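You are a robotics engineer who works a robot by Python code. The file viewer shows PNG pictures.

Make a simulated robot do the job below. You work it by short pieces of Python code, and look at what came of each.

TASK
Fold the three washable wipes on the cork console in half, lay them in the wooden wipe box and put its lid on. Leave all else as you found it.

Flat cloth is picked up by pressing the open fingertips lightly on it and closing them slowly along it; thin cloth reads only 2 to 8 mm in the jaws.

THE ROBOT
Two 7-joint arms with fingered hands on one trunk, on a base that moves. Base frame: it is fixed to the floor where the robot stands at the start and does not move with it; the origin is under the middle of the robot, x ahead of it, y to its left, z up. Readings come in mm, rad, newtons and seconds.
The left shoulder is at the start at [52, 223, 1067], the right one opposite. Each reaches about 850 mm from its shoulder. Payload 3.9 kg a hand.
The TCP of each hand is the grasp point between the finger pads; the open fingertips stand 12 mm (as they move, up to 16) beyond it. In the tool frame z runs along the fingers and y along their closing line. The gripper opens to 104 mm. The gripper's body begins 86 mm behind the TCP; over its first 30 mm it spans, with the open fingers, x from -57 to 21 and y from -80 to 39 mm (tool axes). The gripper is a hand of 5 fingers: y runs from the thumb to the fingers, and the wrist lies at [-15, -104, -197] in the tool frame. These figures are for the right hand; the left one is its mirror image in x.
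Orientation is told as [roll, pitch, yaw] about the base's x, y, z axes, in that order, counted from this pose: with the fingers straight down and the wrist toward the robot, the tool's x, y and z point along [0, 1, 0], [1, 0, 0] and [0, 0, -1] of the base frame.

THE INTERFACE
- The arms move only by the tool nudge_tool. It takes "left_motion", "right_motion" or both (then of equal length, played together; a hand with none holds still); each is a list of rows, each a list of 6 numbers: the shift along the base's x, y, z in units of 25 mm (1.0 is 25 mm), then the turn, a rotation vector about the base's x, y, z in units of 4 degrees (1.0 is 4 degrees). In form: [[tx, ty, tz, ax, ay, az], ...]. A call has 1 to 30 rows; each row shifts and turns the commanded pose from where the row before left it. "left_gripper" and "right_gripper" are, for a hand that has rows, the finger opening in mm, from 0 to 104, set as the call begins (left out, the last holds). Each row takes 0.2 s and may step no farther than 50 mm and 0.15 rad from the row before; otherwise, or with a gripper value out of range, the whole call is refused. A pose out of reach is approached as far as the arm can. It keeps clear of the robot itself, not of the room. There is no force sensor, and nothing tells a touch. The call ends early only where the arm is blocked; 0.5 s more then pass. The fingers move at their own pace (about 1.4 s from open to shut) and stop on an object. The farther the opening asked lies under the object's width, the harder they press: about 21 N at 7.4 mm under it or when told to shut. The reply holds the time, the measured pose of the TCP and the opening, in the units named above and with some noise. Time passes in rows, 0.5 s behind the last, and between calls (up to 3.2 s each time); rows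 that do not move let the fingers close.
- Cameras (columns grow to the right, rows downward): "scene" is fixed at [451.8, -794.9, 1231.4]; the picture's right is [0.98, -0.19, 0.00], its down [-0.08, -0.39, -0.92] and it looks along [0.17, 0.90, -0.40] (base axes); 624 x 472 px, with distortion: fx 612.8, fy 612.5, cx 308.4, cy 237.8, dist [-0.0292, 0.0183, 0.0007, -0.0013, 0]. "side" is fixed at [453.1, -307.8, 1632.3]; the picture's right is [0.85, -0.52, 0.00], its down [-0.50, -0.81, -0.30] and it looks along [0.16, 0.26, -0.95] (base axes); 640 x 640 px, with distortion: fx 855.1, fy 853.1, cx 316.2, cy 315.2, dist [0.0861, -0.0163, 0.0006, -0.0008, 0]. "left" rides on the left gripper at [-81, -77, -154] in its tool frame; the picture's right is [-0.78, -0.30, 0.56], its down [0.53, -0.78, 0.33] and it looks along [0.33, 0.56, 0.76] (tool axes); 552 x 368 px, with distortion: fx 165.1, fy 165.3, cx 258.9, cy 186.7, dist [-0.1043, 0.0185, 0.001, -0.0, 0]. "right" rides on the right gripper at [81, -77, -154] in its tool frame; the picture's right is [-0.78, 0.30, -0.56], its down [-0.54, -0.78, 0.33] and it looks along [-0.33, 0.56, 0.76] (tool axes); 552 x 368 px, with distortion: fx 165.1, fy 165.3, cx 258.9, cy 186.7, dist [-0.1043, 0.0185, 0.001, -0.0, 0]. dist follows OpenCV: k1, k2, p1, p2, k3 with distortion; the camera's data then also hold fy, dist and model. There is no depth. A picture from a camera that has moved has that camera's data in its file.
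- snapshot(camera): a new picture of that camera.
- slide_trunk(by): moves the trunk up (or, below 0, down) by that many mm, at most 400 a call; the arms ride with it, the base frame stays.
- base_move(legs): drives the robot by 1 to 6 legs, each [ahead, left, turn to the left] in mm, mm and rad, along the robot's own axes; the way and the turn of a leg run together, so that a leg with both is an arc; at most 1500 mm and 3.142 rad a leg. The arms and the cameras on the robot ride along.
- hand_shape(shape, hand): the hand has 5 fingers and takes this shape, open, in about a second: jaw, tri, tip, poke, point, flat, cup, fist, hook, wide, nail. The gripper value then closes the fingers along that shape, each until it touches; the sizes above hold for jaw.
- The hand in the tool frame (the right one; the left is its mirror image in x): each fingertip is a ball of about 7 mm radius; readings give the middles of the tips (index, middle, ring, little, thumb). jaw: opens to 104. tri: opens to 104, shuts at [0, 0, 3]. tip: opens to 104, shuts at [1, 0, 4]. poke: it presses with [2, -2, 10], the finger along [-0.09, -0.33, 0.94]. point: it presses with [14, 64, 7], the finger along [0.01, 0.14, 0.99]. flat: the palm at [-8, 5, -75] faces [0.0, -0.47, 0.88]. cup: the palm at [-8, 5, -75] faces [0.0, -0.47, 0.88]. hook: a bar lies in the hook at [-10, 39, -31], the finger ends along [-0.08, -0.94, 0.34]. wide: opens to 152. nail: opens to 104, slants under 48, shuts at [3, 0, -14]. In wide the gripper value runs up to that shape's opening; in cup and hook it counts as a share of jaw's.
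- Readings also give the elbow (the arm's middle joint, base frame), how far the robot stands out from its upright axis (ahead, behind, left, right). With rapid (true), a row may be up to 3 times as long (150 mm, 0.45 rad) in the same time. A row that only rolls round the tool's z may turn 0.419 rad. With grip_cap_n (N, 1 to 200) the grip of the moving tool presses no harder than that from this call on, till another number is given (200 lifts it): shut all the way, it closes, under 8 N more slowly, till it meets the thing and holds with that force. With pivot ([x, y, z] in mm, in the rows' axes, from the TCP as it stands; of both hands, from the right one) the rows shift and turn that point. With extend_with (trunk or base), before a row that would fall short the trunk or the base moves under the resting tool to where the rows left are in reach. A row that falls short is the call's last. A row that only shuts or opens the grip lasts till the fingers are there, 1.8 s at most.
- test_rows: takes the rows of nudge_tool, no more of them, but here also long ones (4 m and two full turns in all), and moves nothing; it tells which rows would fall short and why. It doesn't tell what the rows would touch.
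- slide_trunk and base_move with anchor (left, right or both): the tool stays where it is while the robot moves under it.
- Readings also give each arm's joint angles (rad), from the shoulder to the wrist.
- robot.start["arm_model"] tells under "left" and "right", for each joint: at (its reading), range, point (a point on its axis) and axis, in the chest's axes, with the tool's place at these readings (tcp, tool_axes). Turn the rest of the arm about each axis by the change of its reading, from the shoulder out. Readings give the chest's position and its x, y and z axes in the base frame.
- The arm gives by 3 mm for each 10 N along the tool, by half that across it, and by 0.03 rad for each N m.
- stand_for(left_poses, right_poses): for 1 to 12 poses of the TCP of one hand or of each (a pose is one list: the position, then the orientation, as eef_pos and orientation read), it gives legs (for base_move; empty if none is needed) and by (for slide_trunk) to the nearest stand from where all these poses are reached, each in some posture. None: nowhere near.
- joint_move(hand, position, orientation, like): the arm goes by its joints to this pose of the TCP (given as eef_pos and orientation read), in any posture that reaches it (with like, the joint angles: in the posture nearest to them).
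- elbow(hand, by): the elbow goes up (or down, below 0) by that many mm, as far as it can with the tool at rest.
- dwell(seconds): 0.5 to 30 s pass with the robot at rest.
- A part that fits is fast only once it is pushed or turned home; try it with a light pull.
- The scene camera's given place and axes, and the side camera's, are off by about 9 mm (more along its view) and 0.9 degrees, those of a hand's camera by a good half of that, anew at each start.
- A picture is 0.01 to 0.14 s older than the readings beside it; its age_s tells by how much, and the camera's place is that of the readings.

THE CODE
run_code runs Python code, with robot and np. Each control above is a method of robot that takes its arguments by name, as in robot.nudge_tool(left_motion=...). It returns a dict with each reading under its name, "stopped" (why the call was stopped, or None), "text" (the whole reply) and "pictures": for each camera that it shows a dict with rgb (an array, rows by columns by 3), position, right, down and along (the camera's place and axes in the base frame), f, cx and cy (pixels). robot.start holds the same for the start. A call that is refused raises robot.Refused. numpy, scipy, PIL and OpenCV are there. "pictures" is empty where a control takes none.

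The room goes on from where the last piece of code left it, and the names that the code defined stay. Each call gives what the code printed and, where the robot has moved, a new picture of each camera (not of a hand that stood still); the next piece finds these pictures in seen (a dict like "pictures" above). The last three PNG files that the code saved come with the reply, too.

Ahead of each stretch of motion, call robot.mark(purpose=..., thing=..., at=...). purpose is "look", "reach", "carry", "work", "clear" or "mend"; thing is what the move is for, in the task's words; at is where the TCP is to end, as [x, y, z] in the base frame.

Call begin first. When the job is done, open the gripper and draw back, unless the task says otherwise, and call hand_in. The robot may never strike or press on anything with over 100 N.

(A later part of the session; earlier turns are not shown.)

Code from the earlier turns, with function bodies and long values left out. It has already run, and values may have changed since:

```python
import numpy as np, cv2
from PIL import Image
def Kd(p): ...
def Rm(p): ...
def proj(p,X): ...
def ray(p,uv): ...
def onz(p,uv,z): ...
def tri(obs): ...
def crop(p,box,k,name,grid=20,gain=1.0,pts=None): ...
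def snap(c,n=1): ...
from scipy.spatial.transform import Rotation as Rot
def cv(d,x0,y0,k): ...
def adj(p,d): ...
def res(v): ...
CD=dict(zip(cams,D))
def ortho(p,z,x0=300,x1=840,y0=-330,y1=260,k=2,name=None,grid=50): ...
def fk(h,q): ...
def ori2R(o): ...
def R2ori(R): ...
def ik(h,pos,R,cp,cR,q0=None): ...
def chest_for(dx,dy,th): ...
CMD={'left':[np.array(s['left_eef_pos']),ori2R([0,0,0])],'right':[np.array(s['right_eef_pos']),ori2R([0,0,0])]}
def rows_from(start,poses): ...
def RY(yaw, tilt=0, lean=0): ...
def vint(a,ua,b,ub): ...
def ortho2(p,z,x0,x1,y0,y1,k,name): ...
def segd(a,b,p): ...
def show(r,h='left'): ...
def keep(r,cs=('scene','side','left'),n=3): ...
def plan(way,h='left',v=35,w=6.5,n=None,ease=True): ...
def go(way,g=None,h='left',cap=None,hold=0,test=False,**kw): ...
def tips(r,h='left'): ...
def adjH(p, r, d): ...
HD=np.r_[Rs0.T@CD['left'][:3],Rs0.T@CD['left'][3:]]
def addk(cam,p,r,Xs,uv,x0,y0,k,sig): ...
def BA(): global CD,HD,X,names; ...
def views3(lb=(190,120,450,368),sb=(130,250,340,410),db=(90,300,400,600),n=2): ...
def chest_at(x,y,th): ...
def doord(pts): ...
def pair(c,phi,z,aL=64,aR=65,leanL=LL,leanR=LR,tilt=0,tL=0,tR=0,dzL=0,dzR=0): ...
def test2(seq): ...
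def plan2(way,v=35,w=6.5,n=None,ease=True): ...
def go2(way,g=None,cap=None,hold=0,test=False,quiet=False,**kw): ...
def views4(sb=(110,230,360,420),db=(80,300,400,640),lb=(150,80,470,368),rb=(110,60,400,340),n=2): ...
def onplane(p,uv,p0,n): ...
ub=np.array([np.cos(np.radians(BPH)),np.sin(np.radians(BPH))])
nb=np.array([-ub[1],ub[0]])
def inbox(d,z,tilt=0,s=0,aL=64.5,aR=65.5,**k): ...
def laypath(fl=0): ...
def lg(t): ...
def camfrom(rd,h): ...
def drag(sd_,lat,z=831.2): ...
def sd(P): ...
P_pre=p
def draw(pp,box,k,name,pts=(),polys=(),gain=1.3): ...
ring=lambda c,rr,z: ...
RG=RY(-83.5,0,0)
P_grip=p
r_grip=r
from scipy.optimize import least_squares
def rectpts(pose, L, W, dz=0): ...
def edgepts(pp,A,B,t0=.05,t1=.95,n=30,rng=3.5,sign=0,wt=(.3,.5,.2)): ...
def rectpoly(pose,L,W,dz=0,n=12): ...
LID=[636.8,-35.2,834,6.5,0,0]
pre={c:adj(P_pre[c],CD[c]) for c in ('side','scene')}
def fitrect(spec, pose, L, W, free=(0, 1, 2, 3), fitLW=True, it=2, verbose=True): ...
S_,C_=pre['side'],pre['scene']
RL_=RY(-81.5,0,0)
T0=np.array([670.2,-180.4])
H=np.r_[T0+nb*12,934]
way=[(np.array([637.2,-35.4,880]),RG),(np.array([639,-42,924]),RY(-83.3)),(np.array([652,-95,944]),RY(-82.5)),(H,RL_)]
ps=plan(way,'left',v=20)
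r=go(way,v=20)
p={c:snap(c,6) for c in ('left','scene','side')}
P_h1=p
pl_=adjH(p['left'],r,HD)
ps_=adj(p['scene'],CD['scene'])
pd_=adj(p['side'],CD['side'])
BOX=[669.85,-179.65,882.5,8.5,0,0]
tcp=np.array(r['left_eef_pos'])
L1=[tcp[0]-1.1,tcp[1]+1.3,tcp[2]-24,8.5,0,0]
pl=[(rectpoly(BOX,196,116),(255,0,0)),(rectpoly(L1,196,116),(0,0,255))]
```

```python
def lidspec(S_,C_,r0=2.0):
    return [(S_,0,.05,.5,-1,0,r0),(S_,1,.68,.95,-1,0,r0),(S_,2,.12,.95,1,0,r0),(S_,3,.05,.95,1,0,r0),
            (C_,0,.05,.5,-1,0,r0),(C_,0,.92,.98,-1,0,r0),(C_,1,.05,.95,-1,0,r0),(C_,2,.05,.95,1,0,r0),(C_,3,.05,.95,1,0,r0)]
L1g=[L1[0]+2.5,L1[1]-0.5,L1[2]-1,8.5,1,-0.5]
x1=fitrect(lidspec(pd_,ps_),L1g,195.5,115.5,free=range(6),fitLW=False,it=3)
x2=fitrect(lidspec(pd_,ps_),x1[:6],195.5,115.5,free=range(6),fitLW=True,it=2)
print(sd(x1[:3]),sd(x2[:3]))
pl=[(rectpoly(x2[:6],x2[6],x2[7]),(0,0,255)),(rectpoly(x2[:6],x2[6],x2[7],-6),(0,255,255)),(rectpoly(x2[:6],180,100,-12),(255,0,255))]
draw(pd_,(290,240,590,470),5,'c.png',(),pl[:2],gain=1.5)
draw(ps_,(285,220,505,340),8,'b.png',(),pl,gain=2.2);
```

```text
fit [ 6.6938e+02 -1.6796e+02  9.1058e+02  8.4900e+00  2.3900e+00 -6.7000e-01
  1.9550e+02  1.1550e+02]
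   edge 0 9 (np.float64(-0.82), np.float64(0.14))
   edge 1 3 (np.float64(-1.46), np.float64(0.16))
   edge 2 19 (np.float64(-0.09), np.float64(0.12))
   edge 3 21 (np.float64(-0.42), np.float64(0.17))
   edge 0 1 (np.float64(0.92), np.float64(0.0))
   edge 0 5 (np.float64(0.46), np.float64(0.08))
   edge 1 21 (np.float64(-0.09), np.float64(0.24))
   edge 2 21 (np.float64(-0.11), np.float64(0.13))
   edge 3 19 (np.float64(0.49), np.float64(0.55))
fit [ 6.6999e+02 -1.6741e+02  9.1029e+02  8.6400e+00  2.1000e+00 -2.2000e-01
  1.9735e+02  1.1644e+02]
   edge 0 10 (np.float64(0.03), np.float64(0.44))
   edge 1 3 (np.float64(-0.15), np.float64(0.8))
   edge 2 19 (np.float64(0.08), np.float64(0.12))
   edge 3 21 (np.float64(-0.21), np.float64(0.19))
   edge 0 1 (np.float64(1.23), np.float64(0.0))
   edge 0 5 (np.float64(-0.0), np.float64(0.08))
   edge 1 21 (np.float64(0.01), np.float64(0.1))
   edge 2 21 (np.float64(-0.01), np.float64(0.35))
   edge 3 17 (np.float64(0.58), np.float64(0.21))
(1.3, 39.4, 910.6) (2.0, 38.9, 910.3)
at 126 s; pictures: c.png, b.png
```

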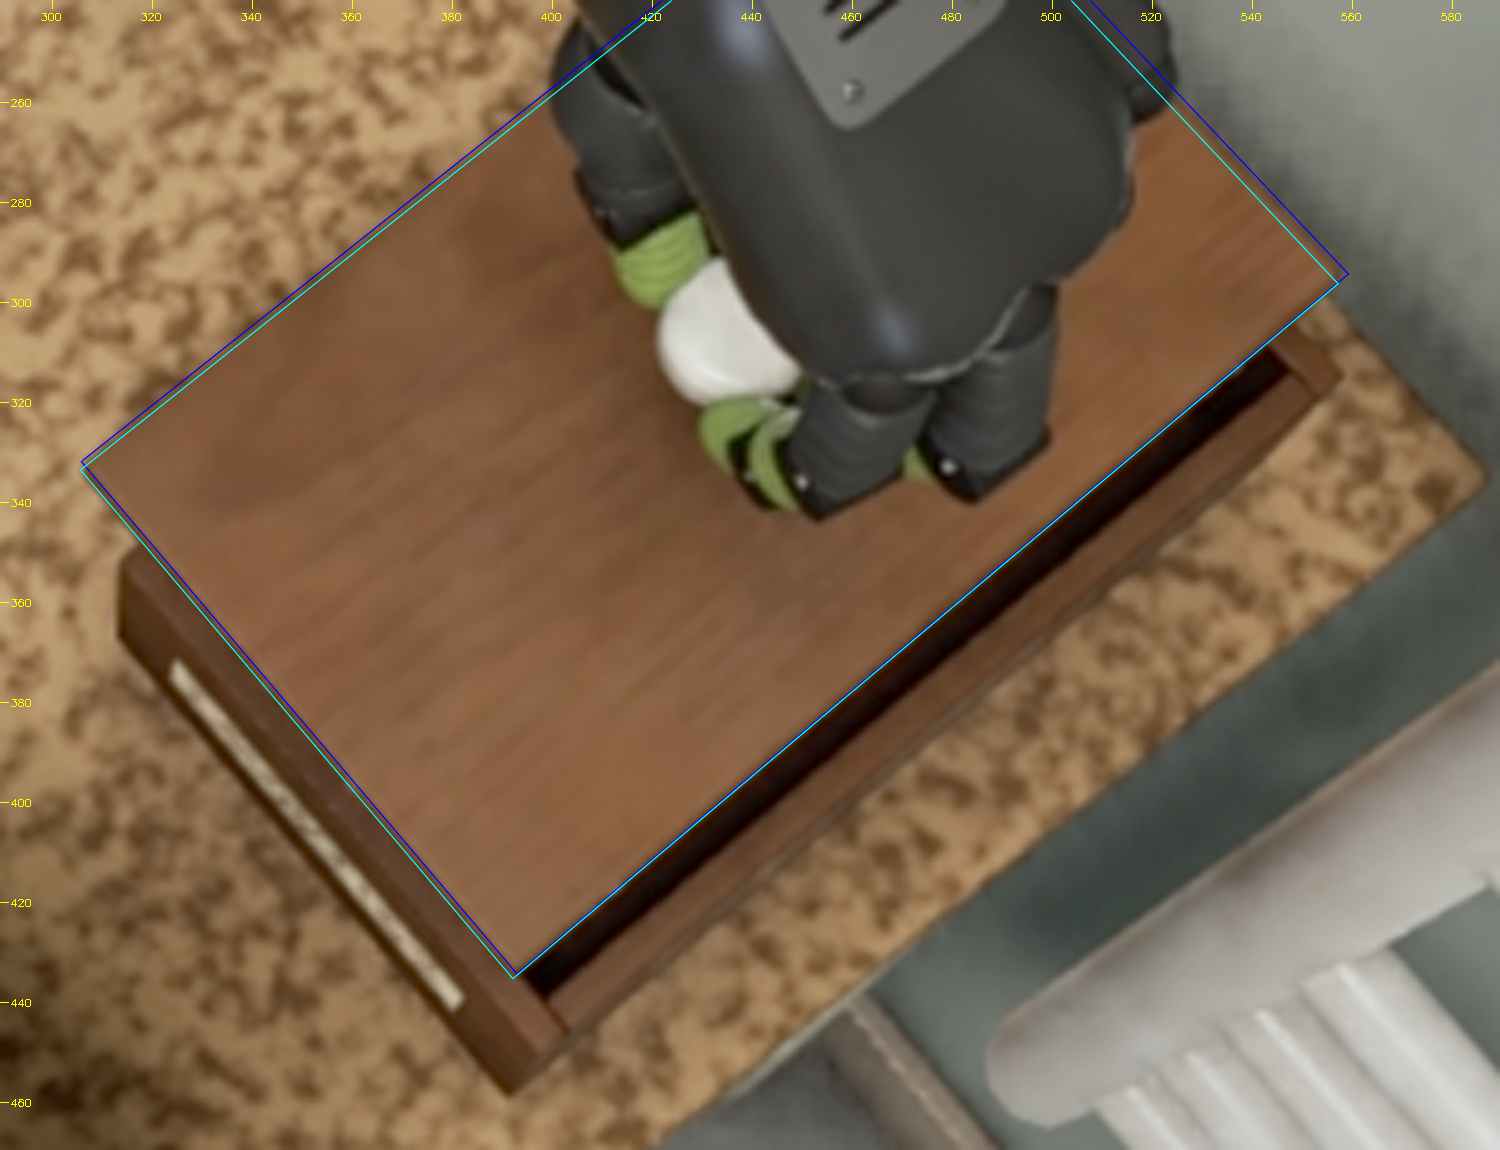

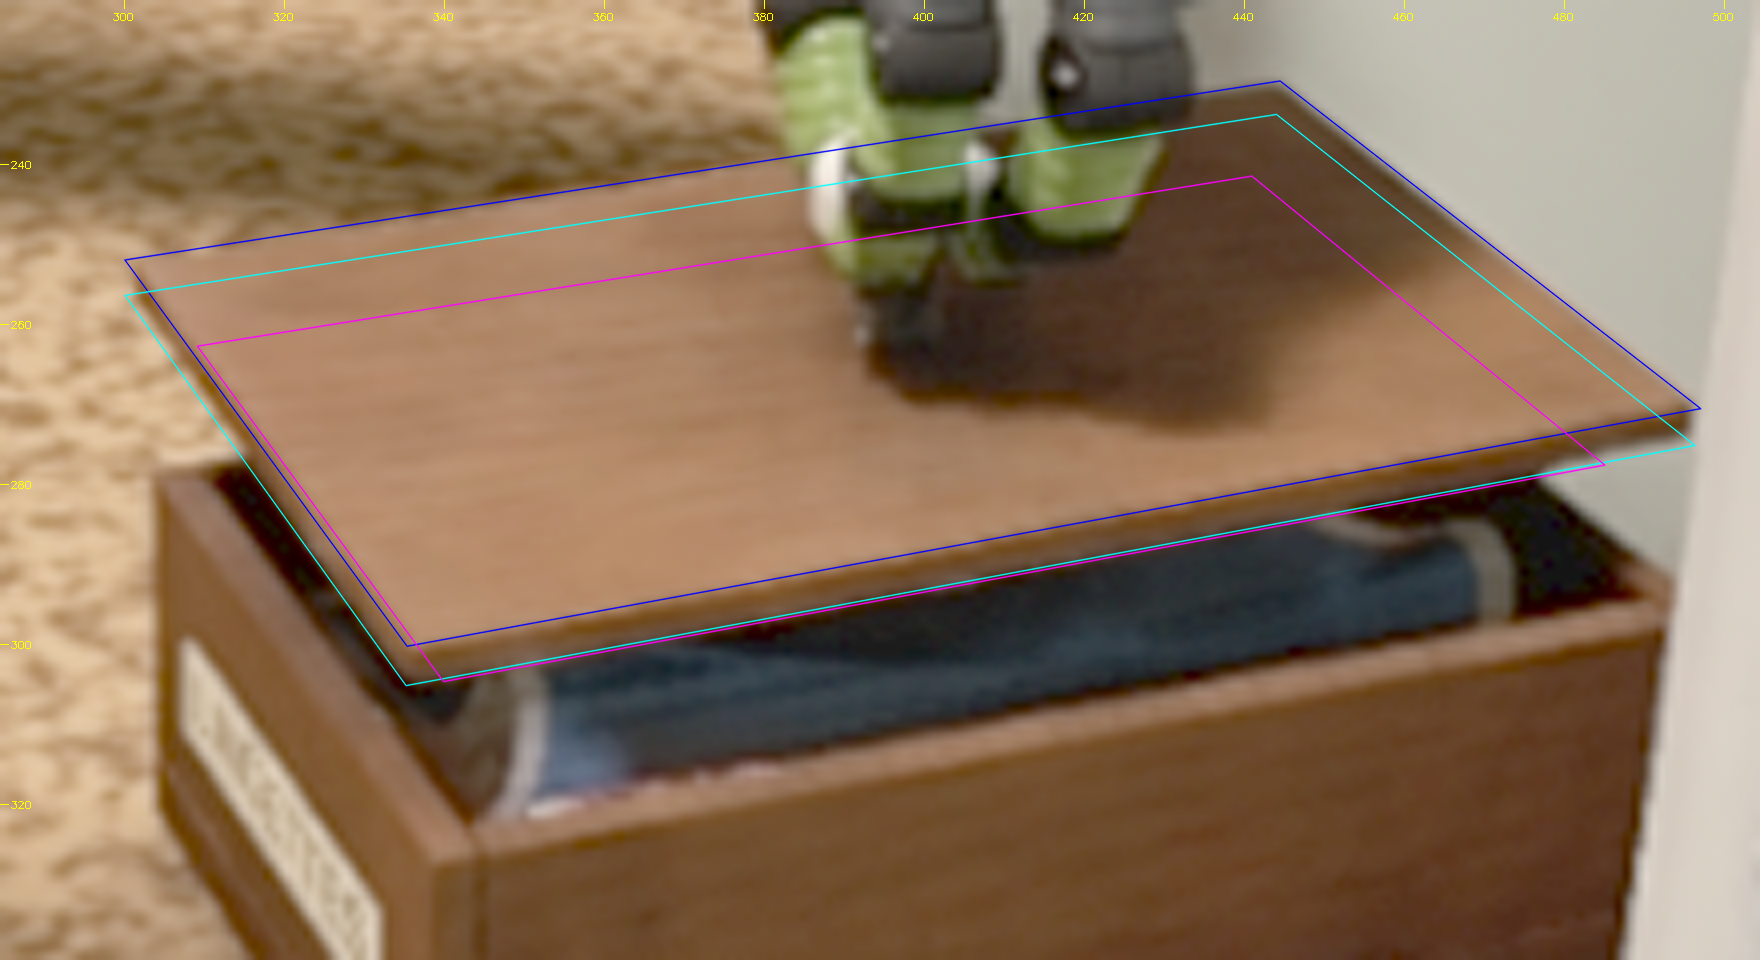

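```python
def intool(pp,rr):
    # camera fixed in the tool frame, shown in a frame where the tool stands at the reference pose
    R=ori2R(rr['left_orientation']); t=np.array(rr['left_eef_pos']); return R,t
pg=adjH(P_grip['left'],r_grip,HD)
pn=dict(pg); pn['rgb']=P_h1['left']['rgb']     # same camera pose: differential in the hand frame
def lspec(pp): return [(pp,0,.05,.95,0,0,3),(pp,1,.05,.3,-1,0,3),(pp,2,.45,.95,-1,0,3),(pp,3,.05,.95,0,0,3)]
Lg=[636.8,-34.7,834,6.5,0,0]
im1=draw(pg,(205,135,395,315),5,'a.png',(),[(rectpoly(Lg,196,116),(0,0,255))],gain=1.8)
im2=draw(pn,(205,135,395,315),5,'a.png',(),[(rectpoly(Lg,196,116),(0,0,255))],gain=1.8)
Image.fromarray(np.hstack([im1,im2])).save('a.png')
crop(P_pre['scene'],(258,255,318,315),14,'b.png',gain=2.0)
crop(P_h1['scene'],(440,250,510,310),14,'c.png',gain=2.2);
```

```text
at 126 s; pictures: a.png, b.png, c.png
```

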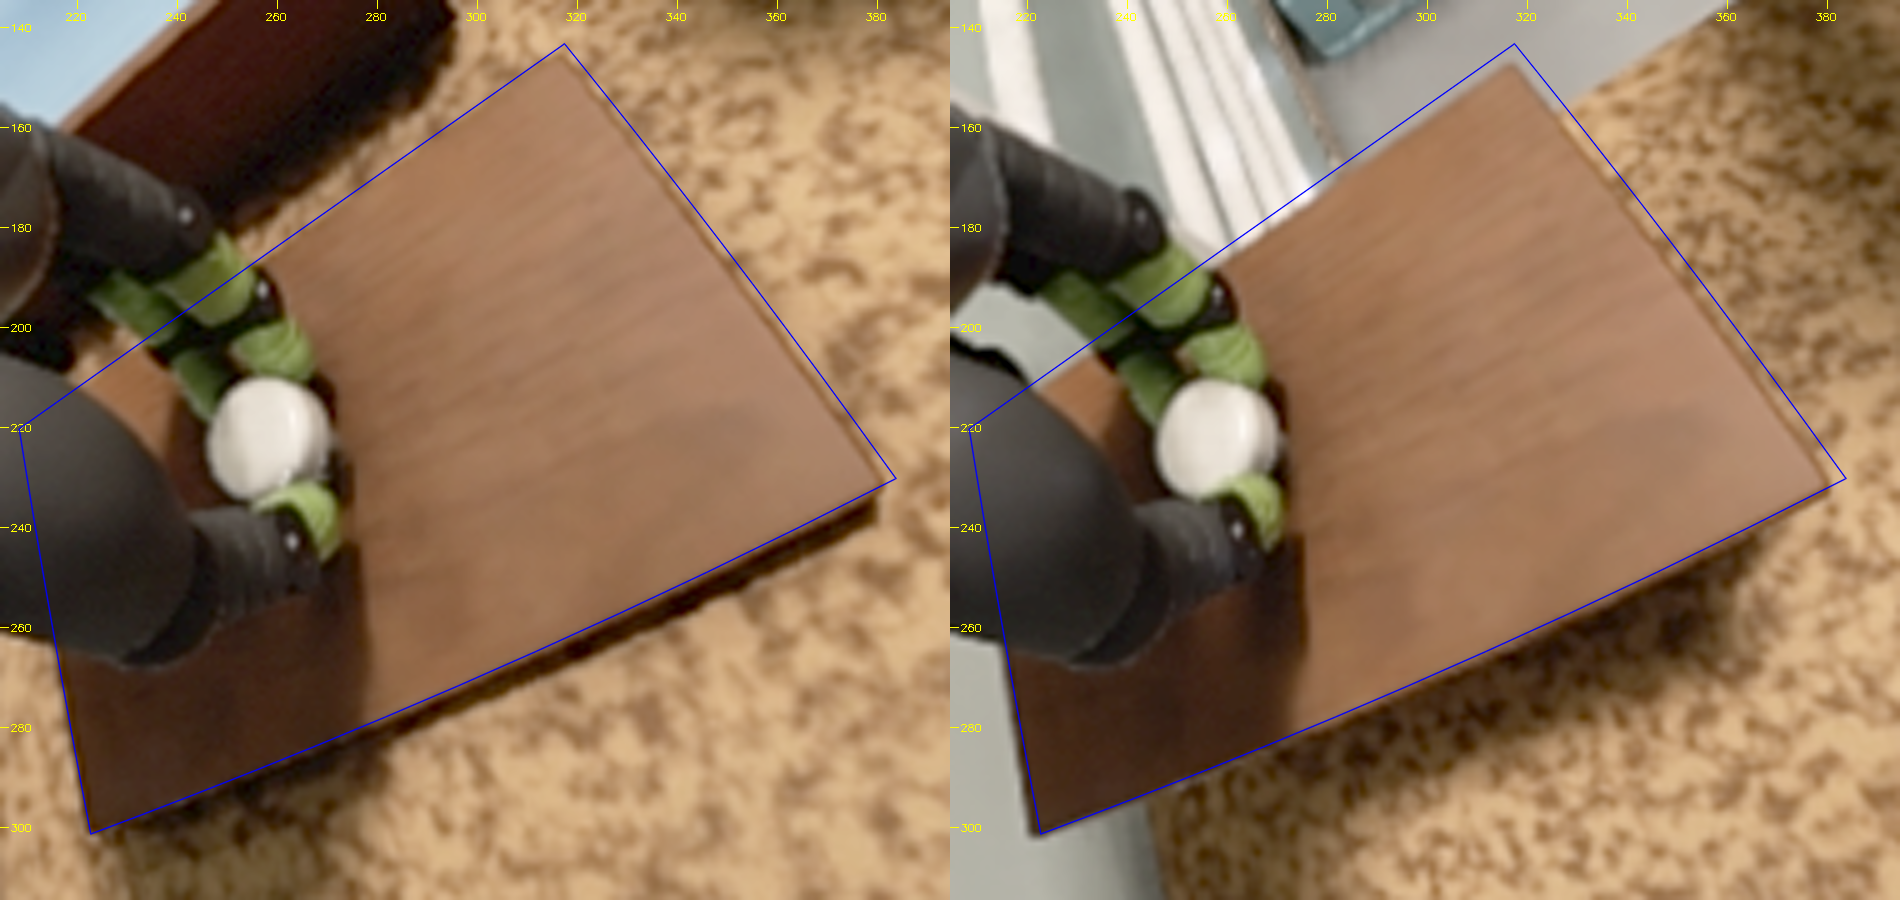

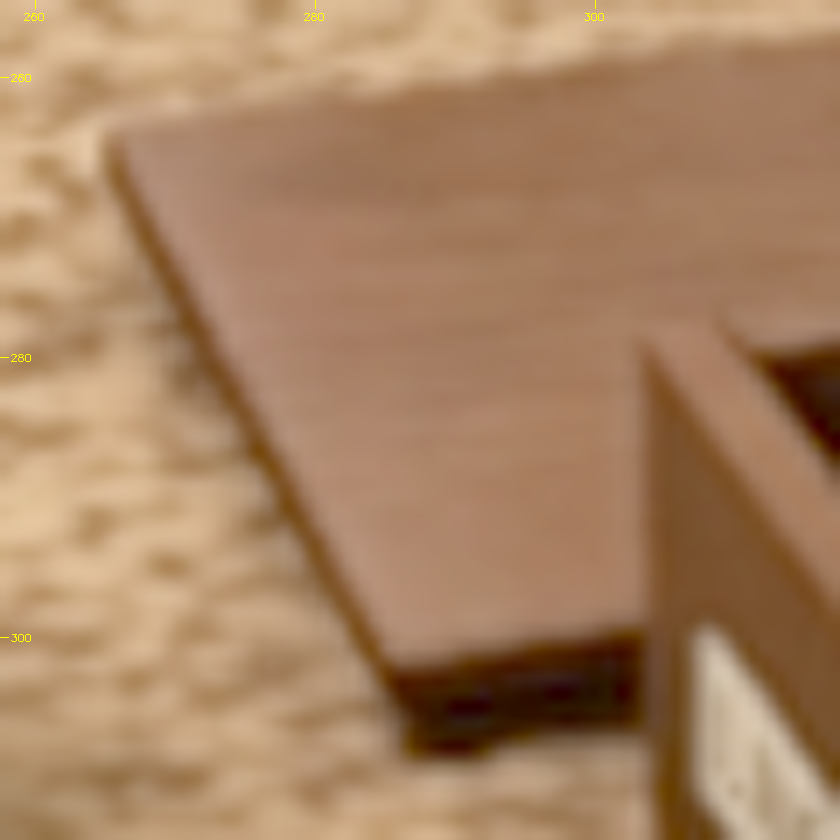

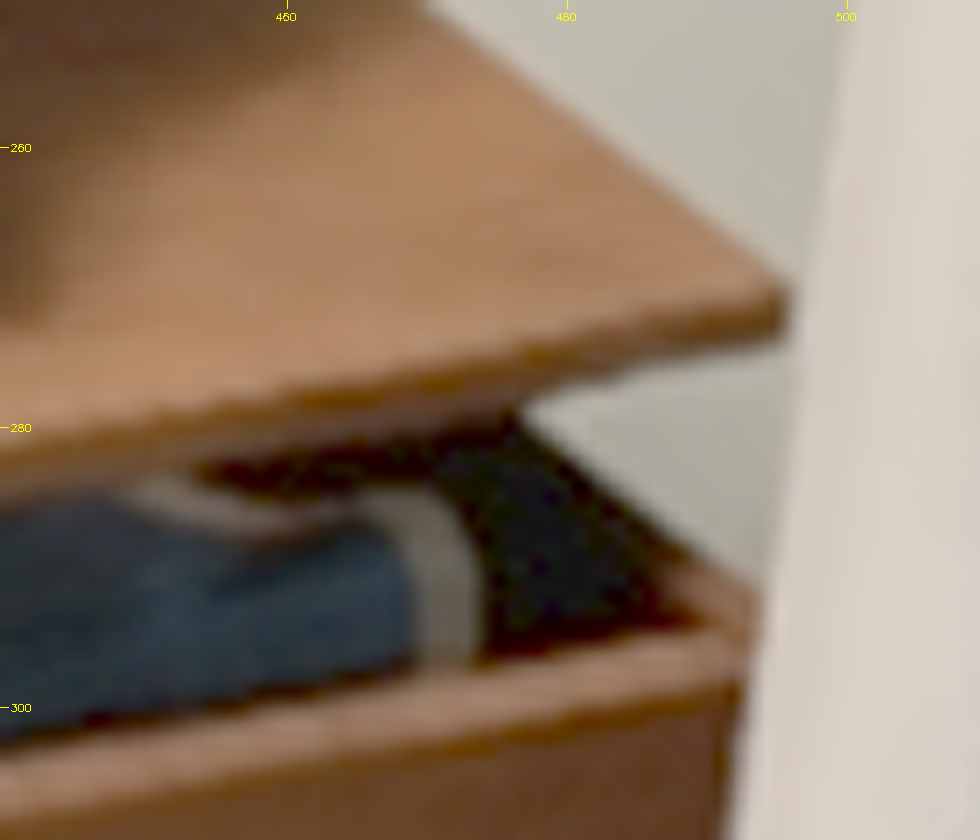

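```python
u3=np.r_[ub,0]; n3=np.r_[nb,0]
Hc=CMD['left'][0].copy()
Rlev=Rot.from_rotvec(-u3*np.radians(1.4)).as_matrix()@RL_
Rmid=Rot.from_rotvec(-u3*np.radians(0.7)).as_matrix()@RL_
way=[(Hc-0.8*u3-2*n3+[0,0,-4],Rmid),(Hc-1.4*u3-7*n3+[0,0,-9.5],Rlev),(Hc-1.6*u3-11.0*n3+[0,0,-14],Rlev)]
r=go(way,v=5)
p={c:snap(c,6) for c in ('left','scene','side')}
P_h2=p; r_h2=r
ps_=adj(p['scene'],CD['scene']); pd_=adj(p['side'],CD['side'])
Lg2=[669.85,-179.65,896.5,8.5,0.5,-0.3]
x1=fitrect(lidspec(pd_,ps_),Lg2,196.5,116,free=range(6),fitLW=False,it=3)
print(sd(x1[:3]))
pl=[(rectpoly(x1[:6],x1[6],x1[7]),(0,0,255)),(rectpoly(BOX,196,116),(255,0,0))]
draw(pd_,(290,240,590,470),5,'c.png',(),(),gain=1.5)
draw(ps_,(285,220,505,380),7,'b.png',(),(),gain=2.2)
pn=dict(pg); pn['rgb']=p['left']['rgb']
draw(pn,(205,135,395,315),5,'a.png',(),[(rectpoly(Lg,196,116),(0,0,255))],gain=1.8);
```

```text
t 127.1 stop None pos [668.9, -180.0, 920.7] ori [ -0.1  -1.3 -81.6] open 17.5 elbow [421.8, 80.3, 1025.0]
   tips [[-9.7, 13.9, 3.5], [8.9, 15.3, 3.7], [26.0, -5.0, -66.0], [36.8, -5.2, -70.9], [0.1, -17.2, 2.9]] q [1.546, 0.136, -0.967, 0.941, 1.539, -1.433, -0.761]
   err [ 0.4 -0.4  0.7] [ 0.12  0.13 -0.15]
fit [ 6.7037e+02 -1.7879e+02  8.9569e+02  9.0800e+00  4.2000e-01 -3.1000e-01
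  1.9650e+02  1.1600e+02]
   edge 0 9 (np.float64(0.19), np.float64(0.42))
   edge 1 0 
   edge 2 19 (np.float64(0.19), np.float64(0.21))
   edge 3 21 (np.float64(-0.22), np.float64(0.12))
   edge 0 7 (np.float64(0.01), np.float64(0.68))
   edge 0 5 (np.float64(0.25), np.float64(0.08))
   edge 1 21 (np.float64(-0.06), np.float64(0.13))
   edge 2 21 (np.float64(-0.11), np.float64(0.17))
   edge 3 20 (np.float64(0.67), np.float64(0.74))
(0.7, 50.2, 895.7)
at 127 s; pictures: scene, left, side, c.png, b.png, a.png
```

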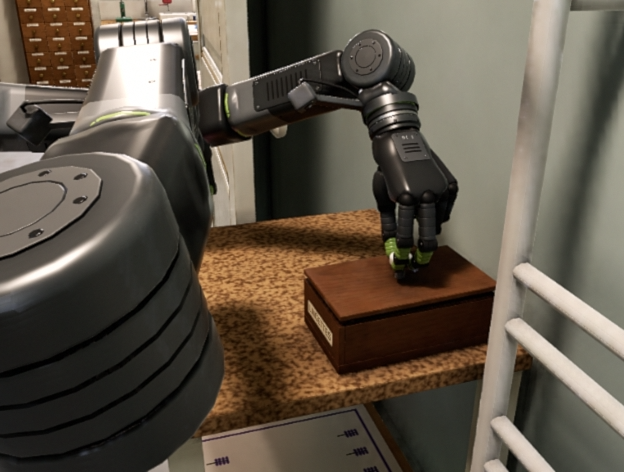

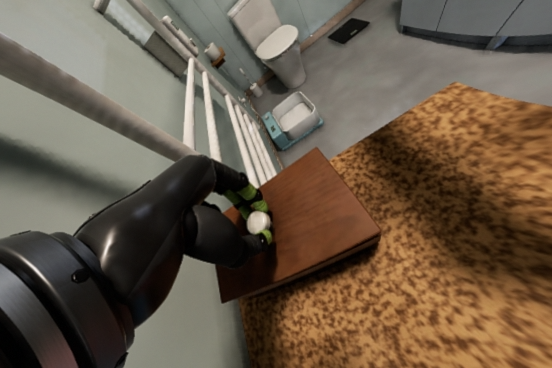

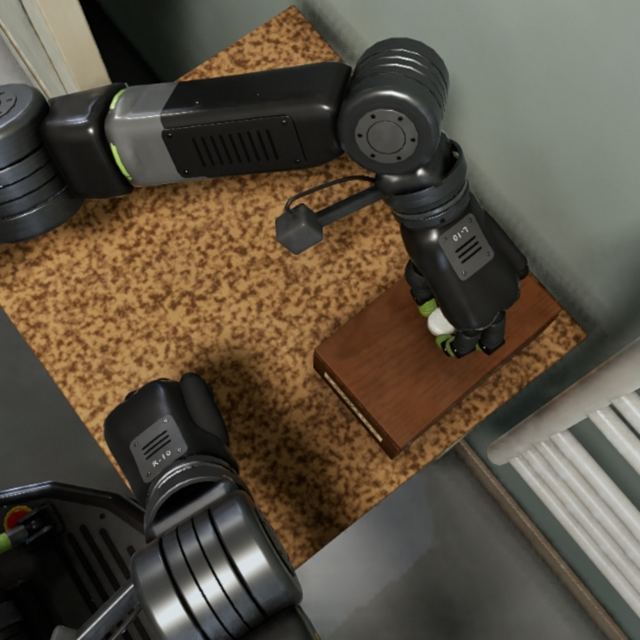

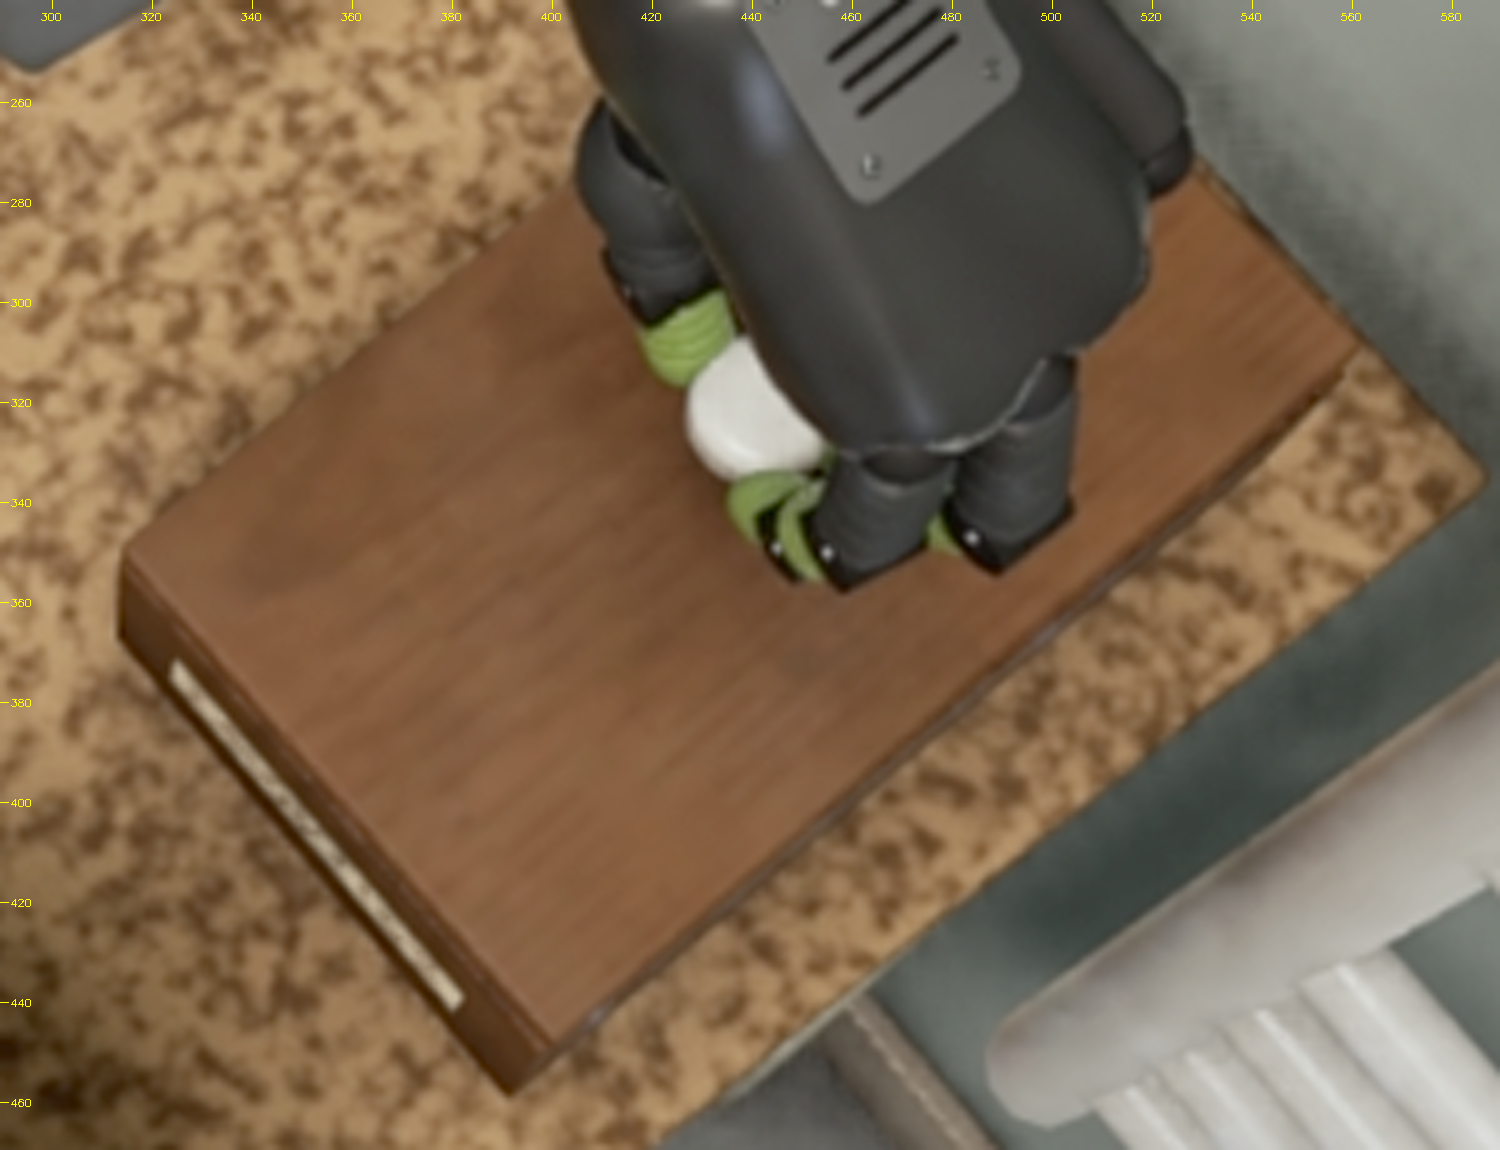

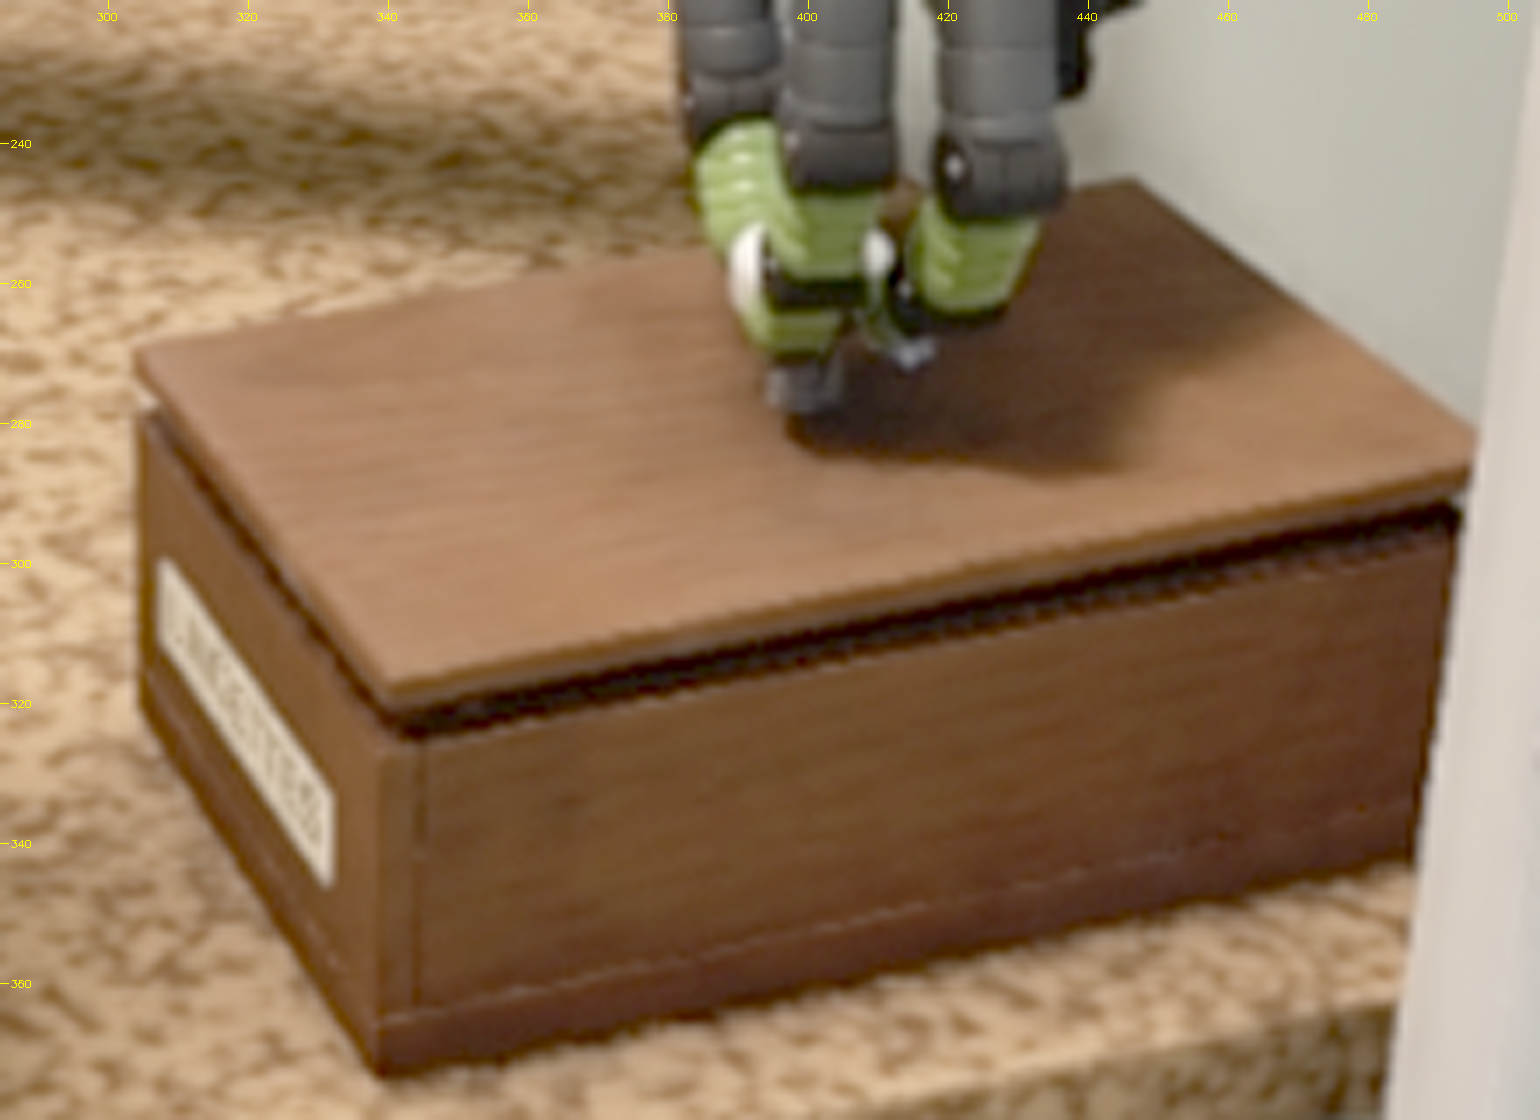

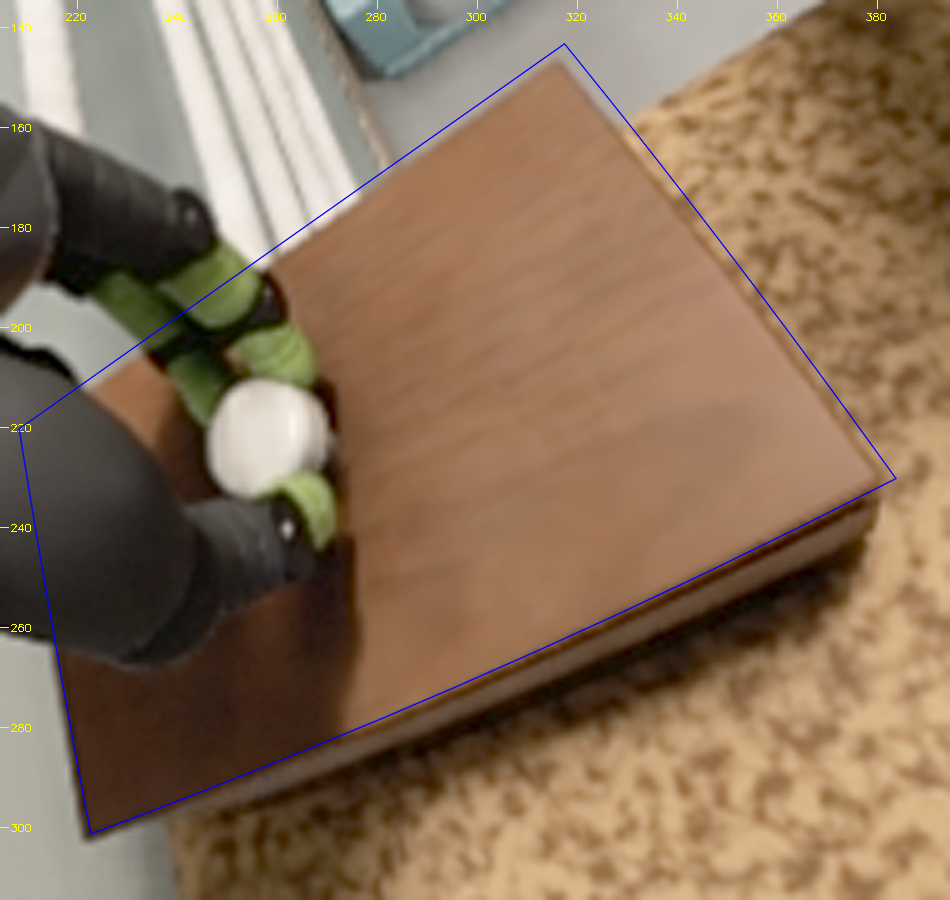

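```python
def resid(pp,pose,L,W,i,t0,t1,sg,rng=2.0,n=10):
    C=rectpts(pose,L,W); e=edgepts(pp,C[i],C[(i+1)%4],t0,t1,n=n,rng=rng,sign=sg)
    return ' '.join('%.2f:%.1f(%d)'%(q[0],q[2],q[3]) for q in e)
Lid2=[669.85,-179.65,895.8,8.5,0,0]
for nm,(a,b),pose in (('box',(pre['side'],pre['scene']),BOX),('lid',(pd_,ps_),Lid2)):
    print(nm)
    print(' side0',resid(a,pose,196,116,0,.03,.45,-1))
    print(' side2',resid(a,pose,196,116,2,.05,.95,1))
    print(' side3',resid(a,pose,196,116,3,.05,.95,1))
    print(' scen0',resid(b,pose,196,116,0,.03,.97,-1))
    print(' scen1',resid(b,pose,196,116,1,.05,.9,-1))
    print(' scen2',resid(b,pose,196,116,2,.08,.95,1))
    print(' scen3',resid(b,pose,196,116,3,.05,.95,1))
pl=[(rectpoly(Lid2,196,116),(0,0,255))]
im1=draw(pd_,(300,335,345,380),14,'c.png',(),pl,gain=1.8); im2=draw(pd_,(375,420,420,465),14,'c.png',(),pl,gain=1.8); im3=draw(pd_,(525,280,570,325),14,'c.png',(),pl,gain=1.8)
pl=[(rectpoly(BOX,196,116),(255,0,0))]
jm1=draw(pre['side'],(300,335,345,380),14,'c.png',(),pl,gain=1.8); jm2=draw(pre['side'],(375,420,420,465),14,'c.png',(),pl,gain=1.8); jm3=draw(pre['side'],(525,280,570,325),14,'c.png',(),pl,gain=1.8)
Image.fromarray(np.vstack([np.hstack([im1,im2,im3]),np.hstack([jm1,jm2,jm3])])).save('c.png')
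```

```text
box
 side0 0.03:-0.4(-12) 0.40:-0.8(-6) 0.45:-0.2(-2)
 side2 0.05:0.9(3) 0.15:0.2(9) 0.25:0.4(8) 0.35:0.5(6) 0.45:0.5(4) 0.55:0.3(5) 0.65:0.2(8) 0.75:0.4(5) 0.85:0.4(7) 0.95:0.1(9)
 side3 0.05:-0.2(15) 0.15:-0.2(13) 0.25:-0.3(15) 0.35:-0.3(15) 0.45:-0.3(15) 0.55:-0.4(14) 0.65:-0.4(15) 0.75:-0.4(16) 0.85:-0.4(17) 0.95:-0.3(16)
 scen0 0.03:1.9(-2)
 scen1 0.05:-0.4(-19) 0.14:-0.4(-20) 0.24:-0.4(-19) 0.33:-0.4(-19) 0.43:-0.4(-18) 0.52:-0.4(-22) 0.62:-0.4(-22) 0.71:-0.3(-21) 0.81:-0.3(-20) 0.90:-0.3(-22)
 scen2 0.08:-0.5(20) 0.18:-0.6(22) 0.27:-0.4(23) 0.37:-0.5(18) 0.47:-0.5(20) 0.56:-0.4(20) 0.66:-0.5(21) 0.76:-0.5(20) 0.85:-0.4(23) 0.95:-0.5(17)
 scen3 0.05:0.6(17) 0.15:0.6(15) 0.25:0.7(16) 0.35:0.6(17) 0.45:0.6(16) 0.55:0.6(15) 0.65:0.5(16) 0.75:0.5(17) 0.85:0.6(18) 0.95:0.8(12)
lid
 side0 0.03:0.5(-17) 0.08:-1.4(-11) 0.12:0.5(-6) 0.17:0.3(-8) 0.22:-1.1(-6) 0.26:0.0(-9) 0.31:-0.8(-8) 0.36:-0.1(-11) 0.40:-0.3(-8) 0.45:-0.4(-3)
 side2 0.15:1.4(10) 0.25:1.3(9) 0.35:1.4(9) 0.45:1.3(8) 0.55:0.9(8) 0.65:0.6(10) 0.75:0.4(9) 0.85:0.0(9) 0.95:0.2(6)
 side3 0.05:0.8(15) 0.15:0.6(15) 0.25:0.4(14) 0.35:0.2(14) 0.45:0.3(11) 0.55:0.0(14) 0.65:-0.2(15) 0.75:-0.4(15) 0.85:-0.5(14) 0.95:-0.5(12)
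 scen0 0.03:0.5(-20) 0.13:-1.6(-20) 0.24:0.0(-21) 0.34:-0.1(-14) 0.66:-1.2(-3) 0.76:-0.8(-2) 0.97:-1.0(-23)
 scen1 0.05:-0.6(-34) 0.14:-0.7(-40) 0.24:-0.7(-43) 0.33:-0.7(-45) 0.43:-0.7(-40) 0.52:-0.9(-31) 0.62:-1.0(-23) 0.71:-1.1(-21) 0.81:-1.1(-22) 0.90:-1.1(-19)
 scen2 0.08:0.8(18) 0.18:0.5(20) 0.27:0.4(19) 0.37:-0.1(18) 0.47:0.1(15) 0.56:-0.5(20) 0.66:-0.5(21) 0.76:-0.9(21) 0.85:-0.9(21) 0.95:-1.2(23)
 scen3 0.05:1.1(15) 0.15:1.0(16) 0.25:-1.8(15) 0.35:-1.5(15) 0.45:0.7(16) 0.55:0.6(16) 0.65:0.5(19) 0.75:0.5(19) 0.85:0.6(15) 0.95:1.1(8)
at 127 s; pictures: c.png
```

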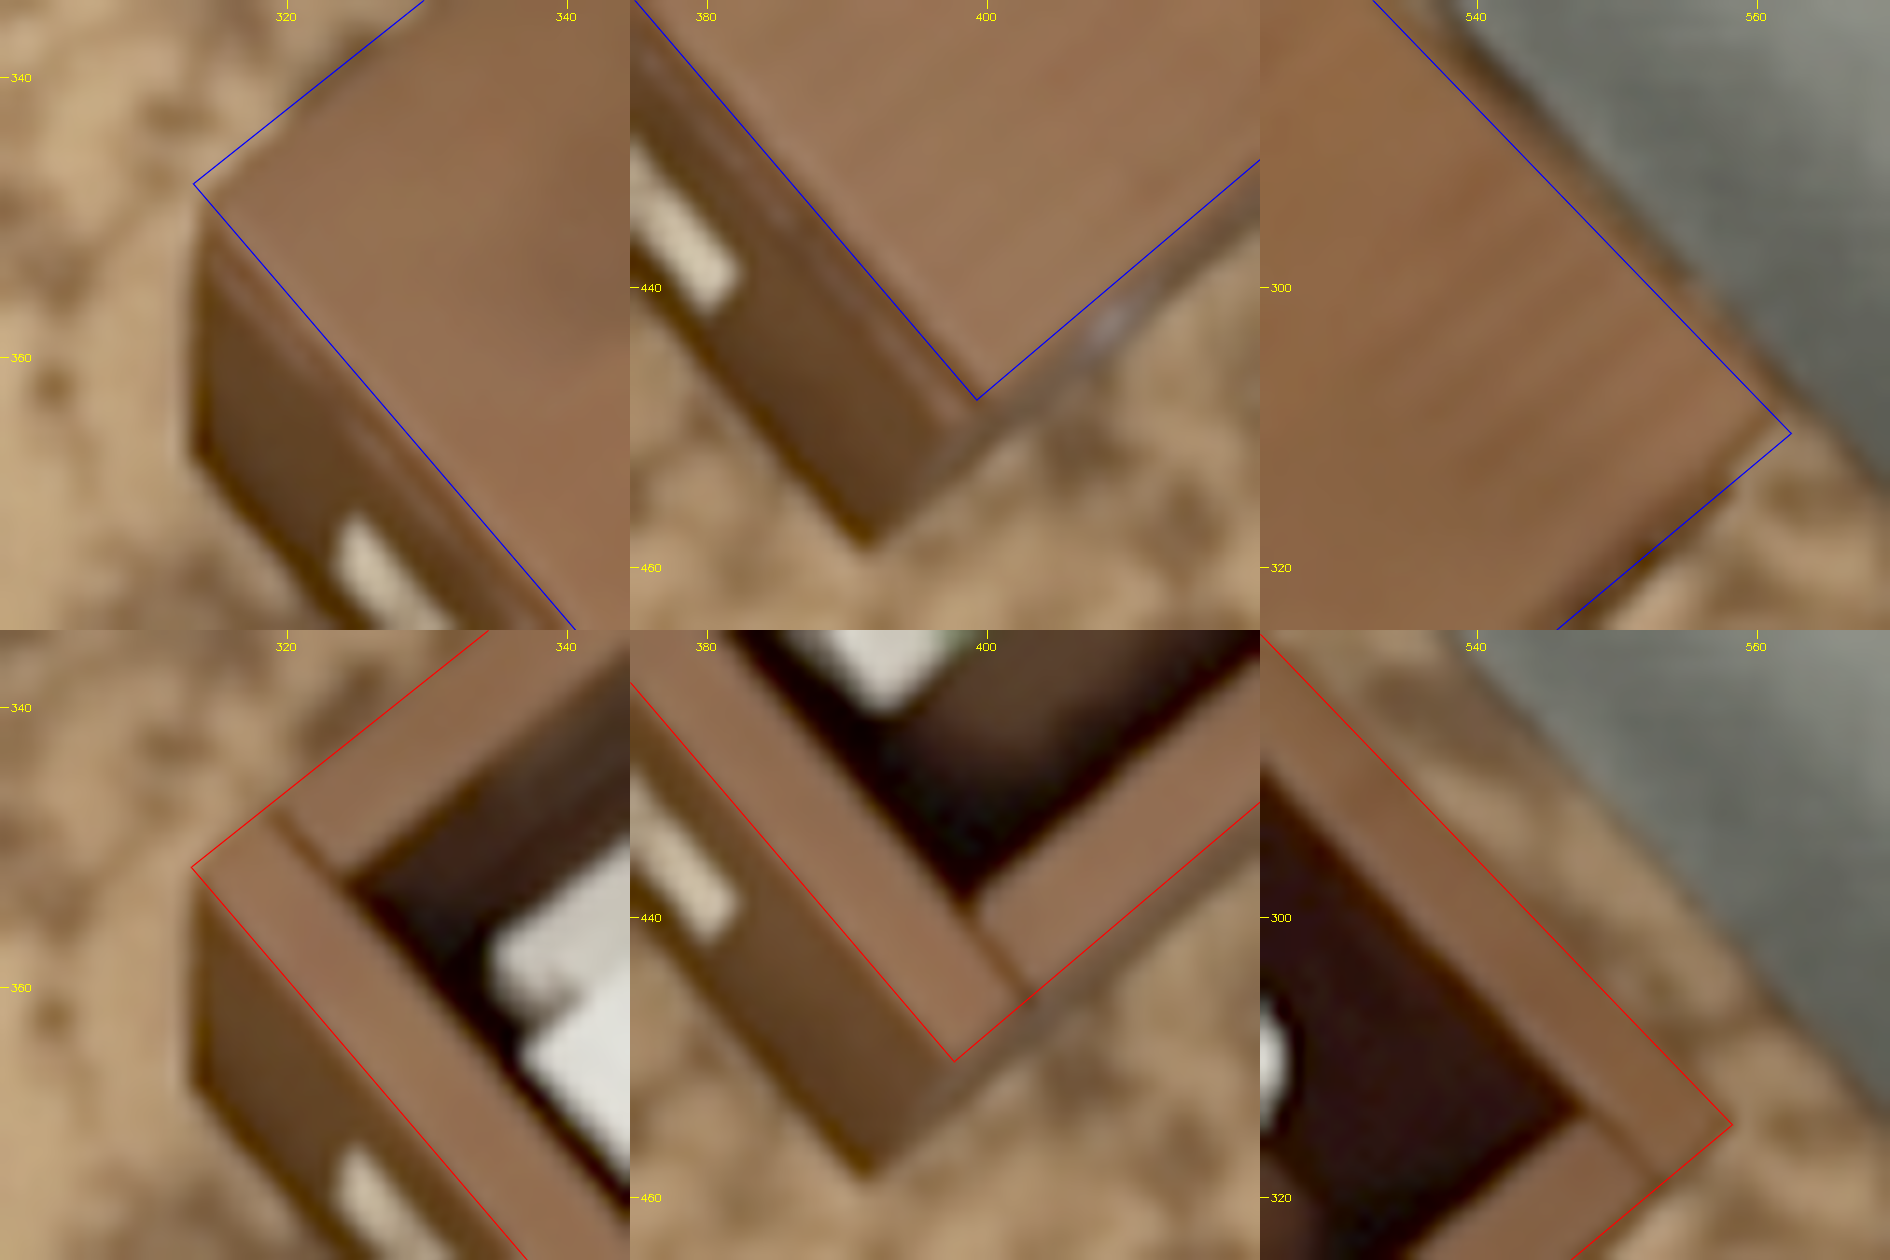

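```python
Hc=CMD['left'][0].copy(); Rc=CMD['left'][1].copy()
R2=Rot.from_rotvec(np.radians(-0.5*np.array([0,0,1.])+0.35*n3-0.2*u3)).as_matrix()@Rc
D=-0.25*u3-0.3*n3
way=[(Hc+D+[0,0,-0.8],R2),(Hc+D+[0,0,-7.5],R2)]
robot.mark(purpose='carry',thing='set the lid on the wipe box',at=[float(x) for x in way[-1][0]])
poses=[way[0],(Hc+D+[0,0,-2.5],R2),(Hc+D+[0,0,-5],R2),way[1]]
r=robot.nudge_tool(left_motion=rows_from(CMD['left'],poses)); CMD['left']=[poses[-1][0],poses[-1][1]]; show(r,'left')
print('err',np.array(r['left_eef_pos'])-CMD['left'][0])
p={c:snap(c,6) for c in ('left','scene','side')}
P_h3=p; r_h3=r
ps_=adj(p['scene'],CD['scene']); pd_=adj(p['side'],CD['side'])
def report(a,b,pose):
    print(' side2',resid(a,pose,196,116,2,.05,.95,1))
    print(' side3',resid(a,pose,196,116,3,.05,.95,1))
    print(' scen0',resid(b,pose,196,116,0,.03,.97,-1))
    print(' scen1',resid(b,pose,196,116,1,.05,.9,-1))
    print(' scen2',resid(b,pose,196,116,2,.08,.95,1))
report(pd_,ps_,[669.85,-179.65,888.3,8.5,0,0])
draw(ps_,(285,220,505,380),7,'b.png',(),(),gain=2.2)
pn=dict(pg); pn['rgb']=p['left']['rgb']
draw(pn,(205,135,395,315),5,'a.png',(),[(rectpoly(Lg,196,116),(0,0,255))],gain=1.8);
```

```text
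t 128.3 stop None pos [667.9, -180.5, 913.2] ori [ -0.1  -1.3 -82.1] open 17.5 elbow [418.5, 80.3, 1019.9]
   tips [[-9.7, 13.9, 3.5], [8.9, 15.3, 3.7], [26.0, -5.0, -66.0], [36.8, -5.2, -70.9], [0.1, -17.2, 2.9]] q [1.534, 0.136, -0.967, 0.942, 1.538, -1.429, -0.773]
err [-0.36832795 -0.52560908  0.7       ]
 side2 0.05:1.0(8) 0.15:0.2(8) 0.25:0.1(9) 0.35:0.4(9) 0.45:1.1(4) 0.55:0.2(7) 0.65:-0.3(10) 0.75:-0.2(8) 0.85:-0.3(9) 0.95:-0.6(11)
 side3 0.05:-0.4(16) 0.15:-0.5(16) 0.25:-0.7(15) 0.35:-0.6(15) 0.45:-0.7(15) 0.55:-0.9(14) 0.65:-0.9(17) 0.75:-0.9(16) 0.85:-1.0(16) 0.95:-1.0(15)
 scen0 0.03:-0.3(-23) 0.13:-0.6(-22) 0.24:-0.5(-15) 0.34:-1.3(-8) 0.45:0.5(-6) 0.55:-0.6(-7) 0.66:-0.4(-2) 0.87:-0.9(-3) 0.97:-0.2(-20)
 scen1 0.05:-0.2(-30) 0.14:-0.2(-36) 0.24:-0.2(-39) 0.33:-0.2(-42) 0.43:-0.2(-39) 0.52:-0.3(-28) 0.62:-0.3(-20) 0.71:-0.3(-19) 0.81:-0.3(-20) 0.90:-0.3(-19)
 scen2 0.08:0.0(16) 0.18:-0.2(22) 0.27:0.0(19) 0.37:-0.2(17) 0.47:-0.1(17) 0.56:-0.3(18) 0.66:-0.3(20) 0.76:-0.3(22) 0.85:-0.3(21) 0.95:-0.4(20)
at 128 s; pictures: scene, left, side, b.png, a.png
```

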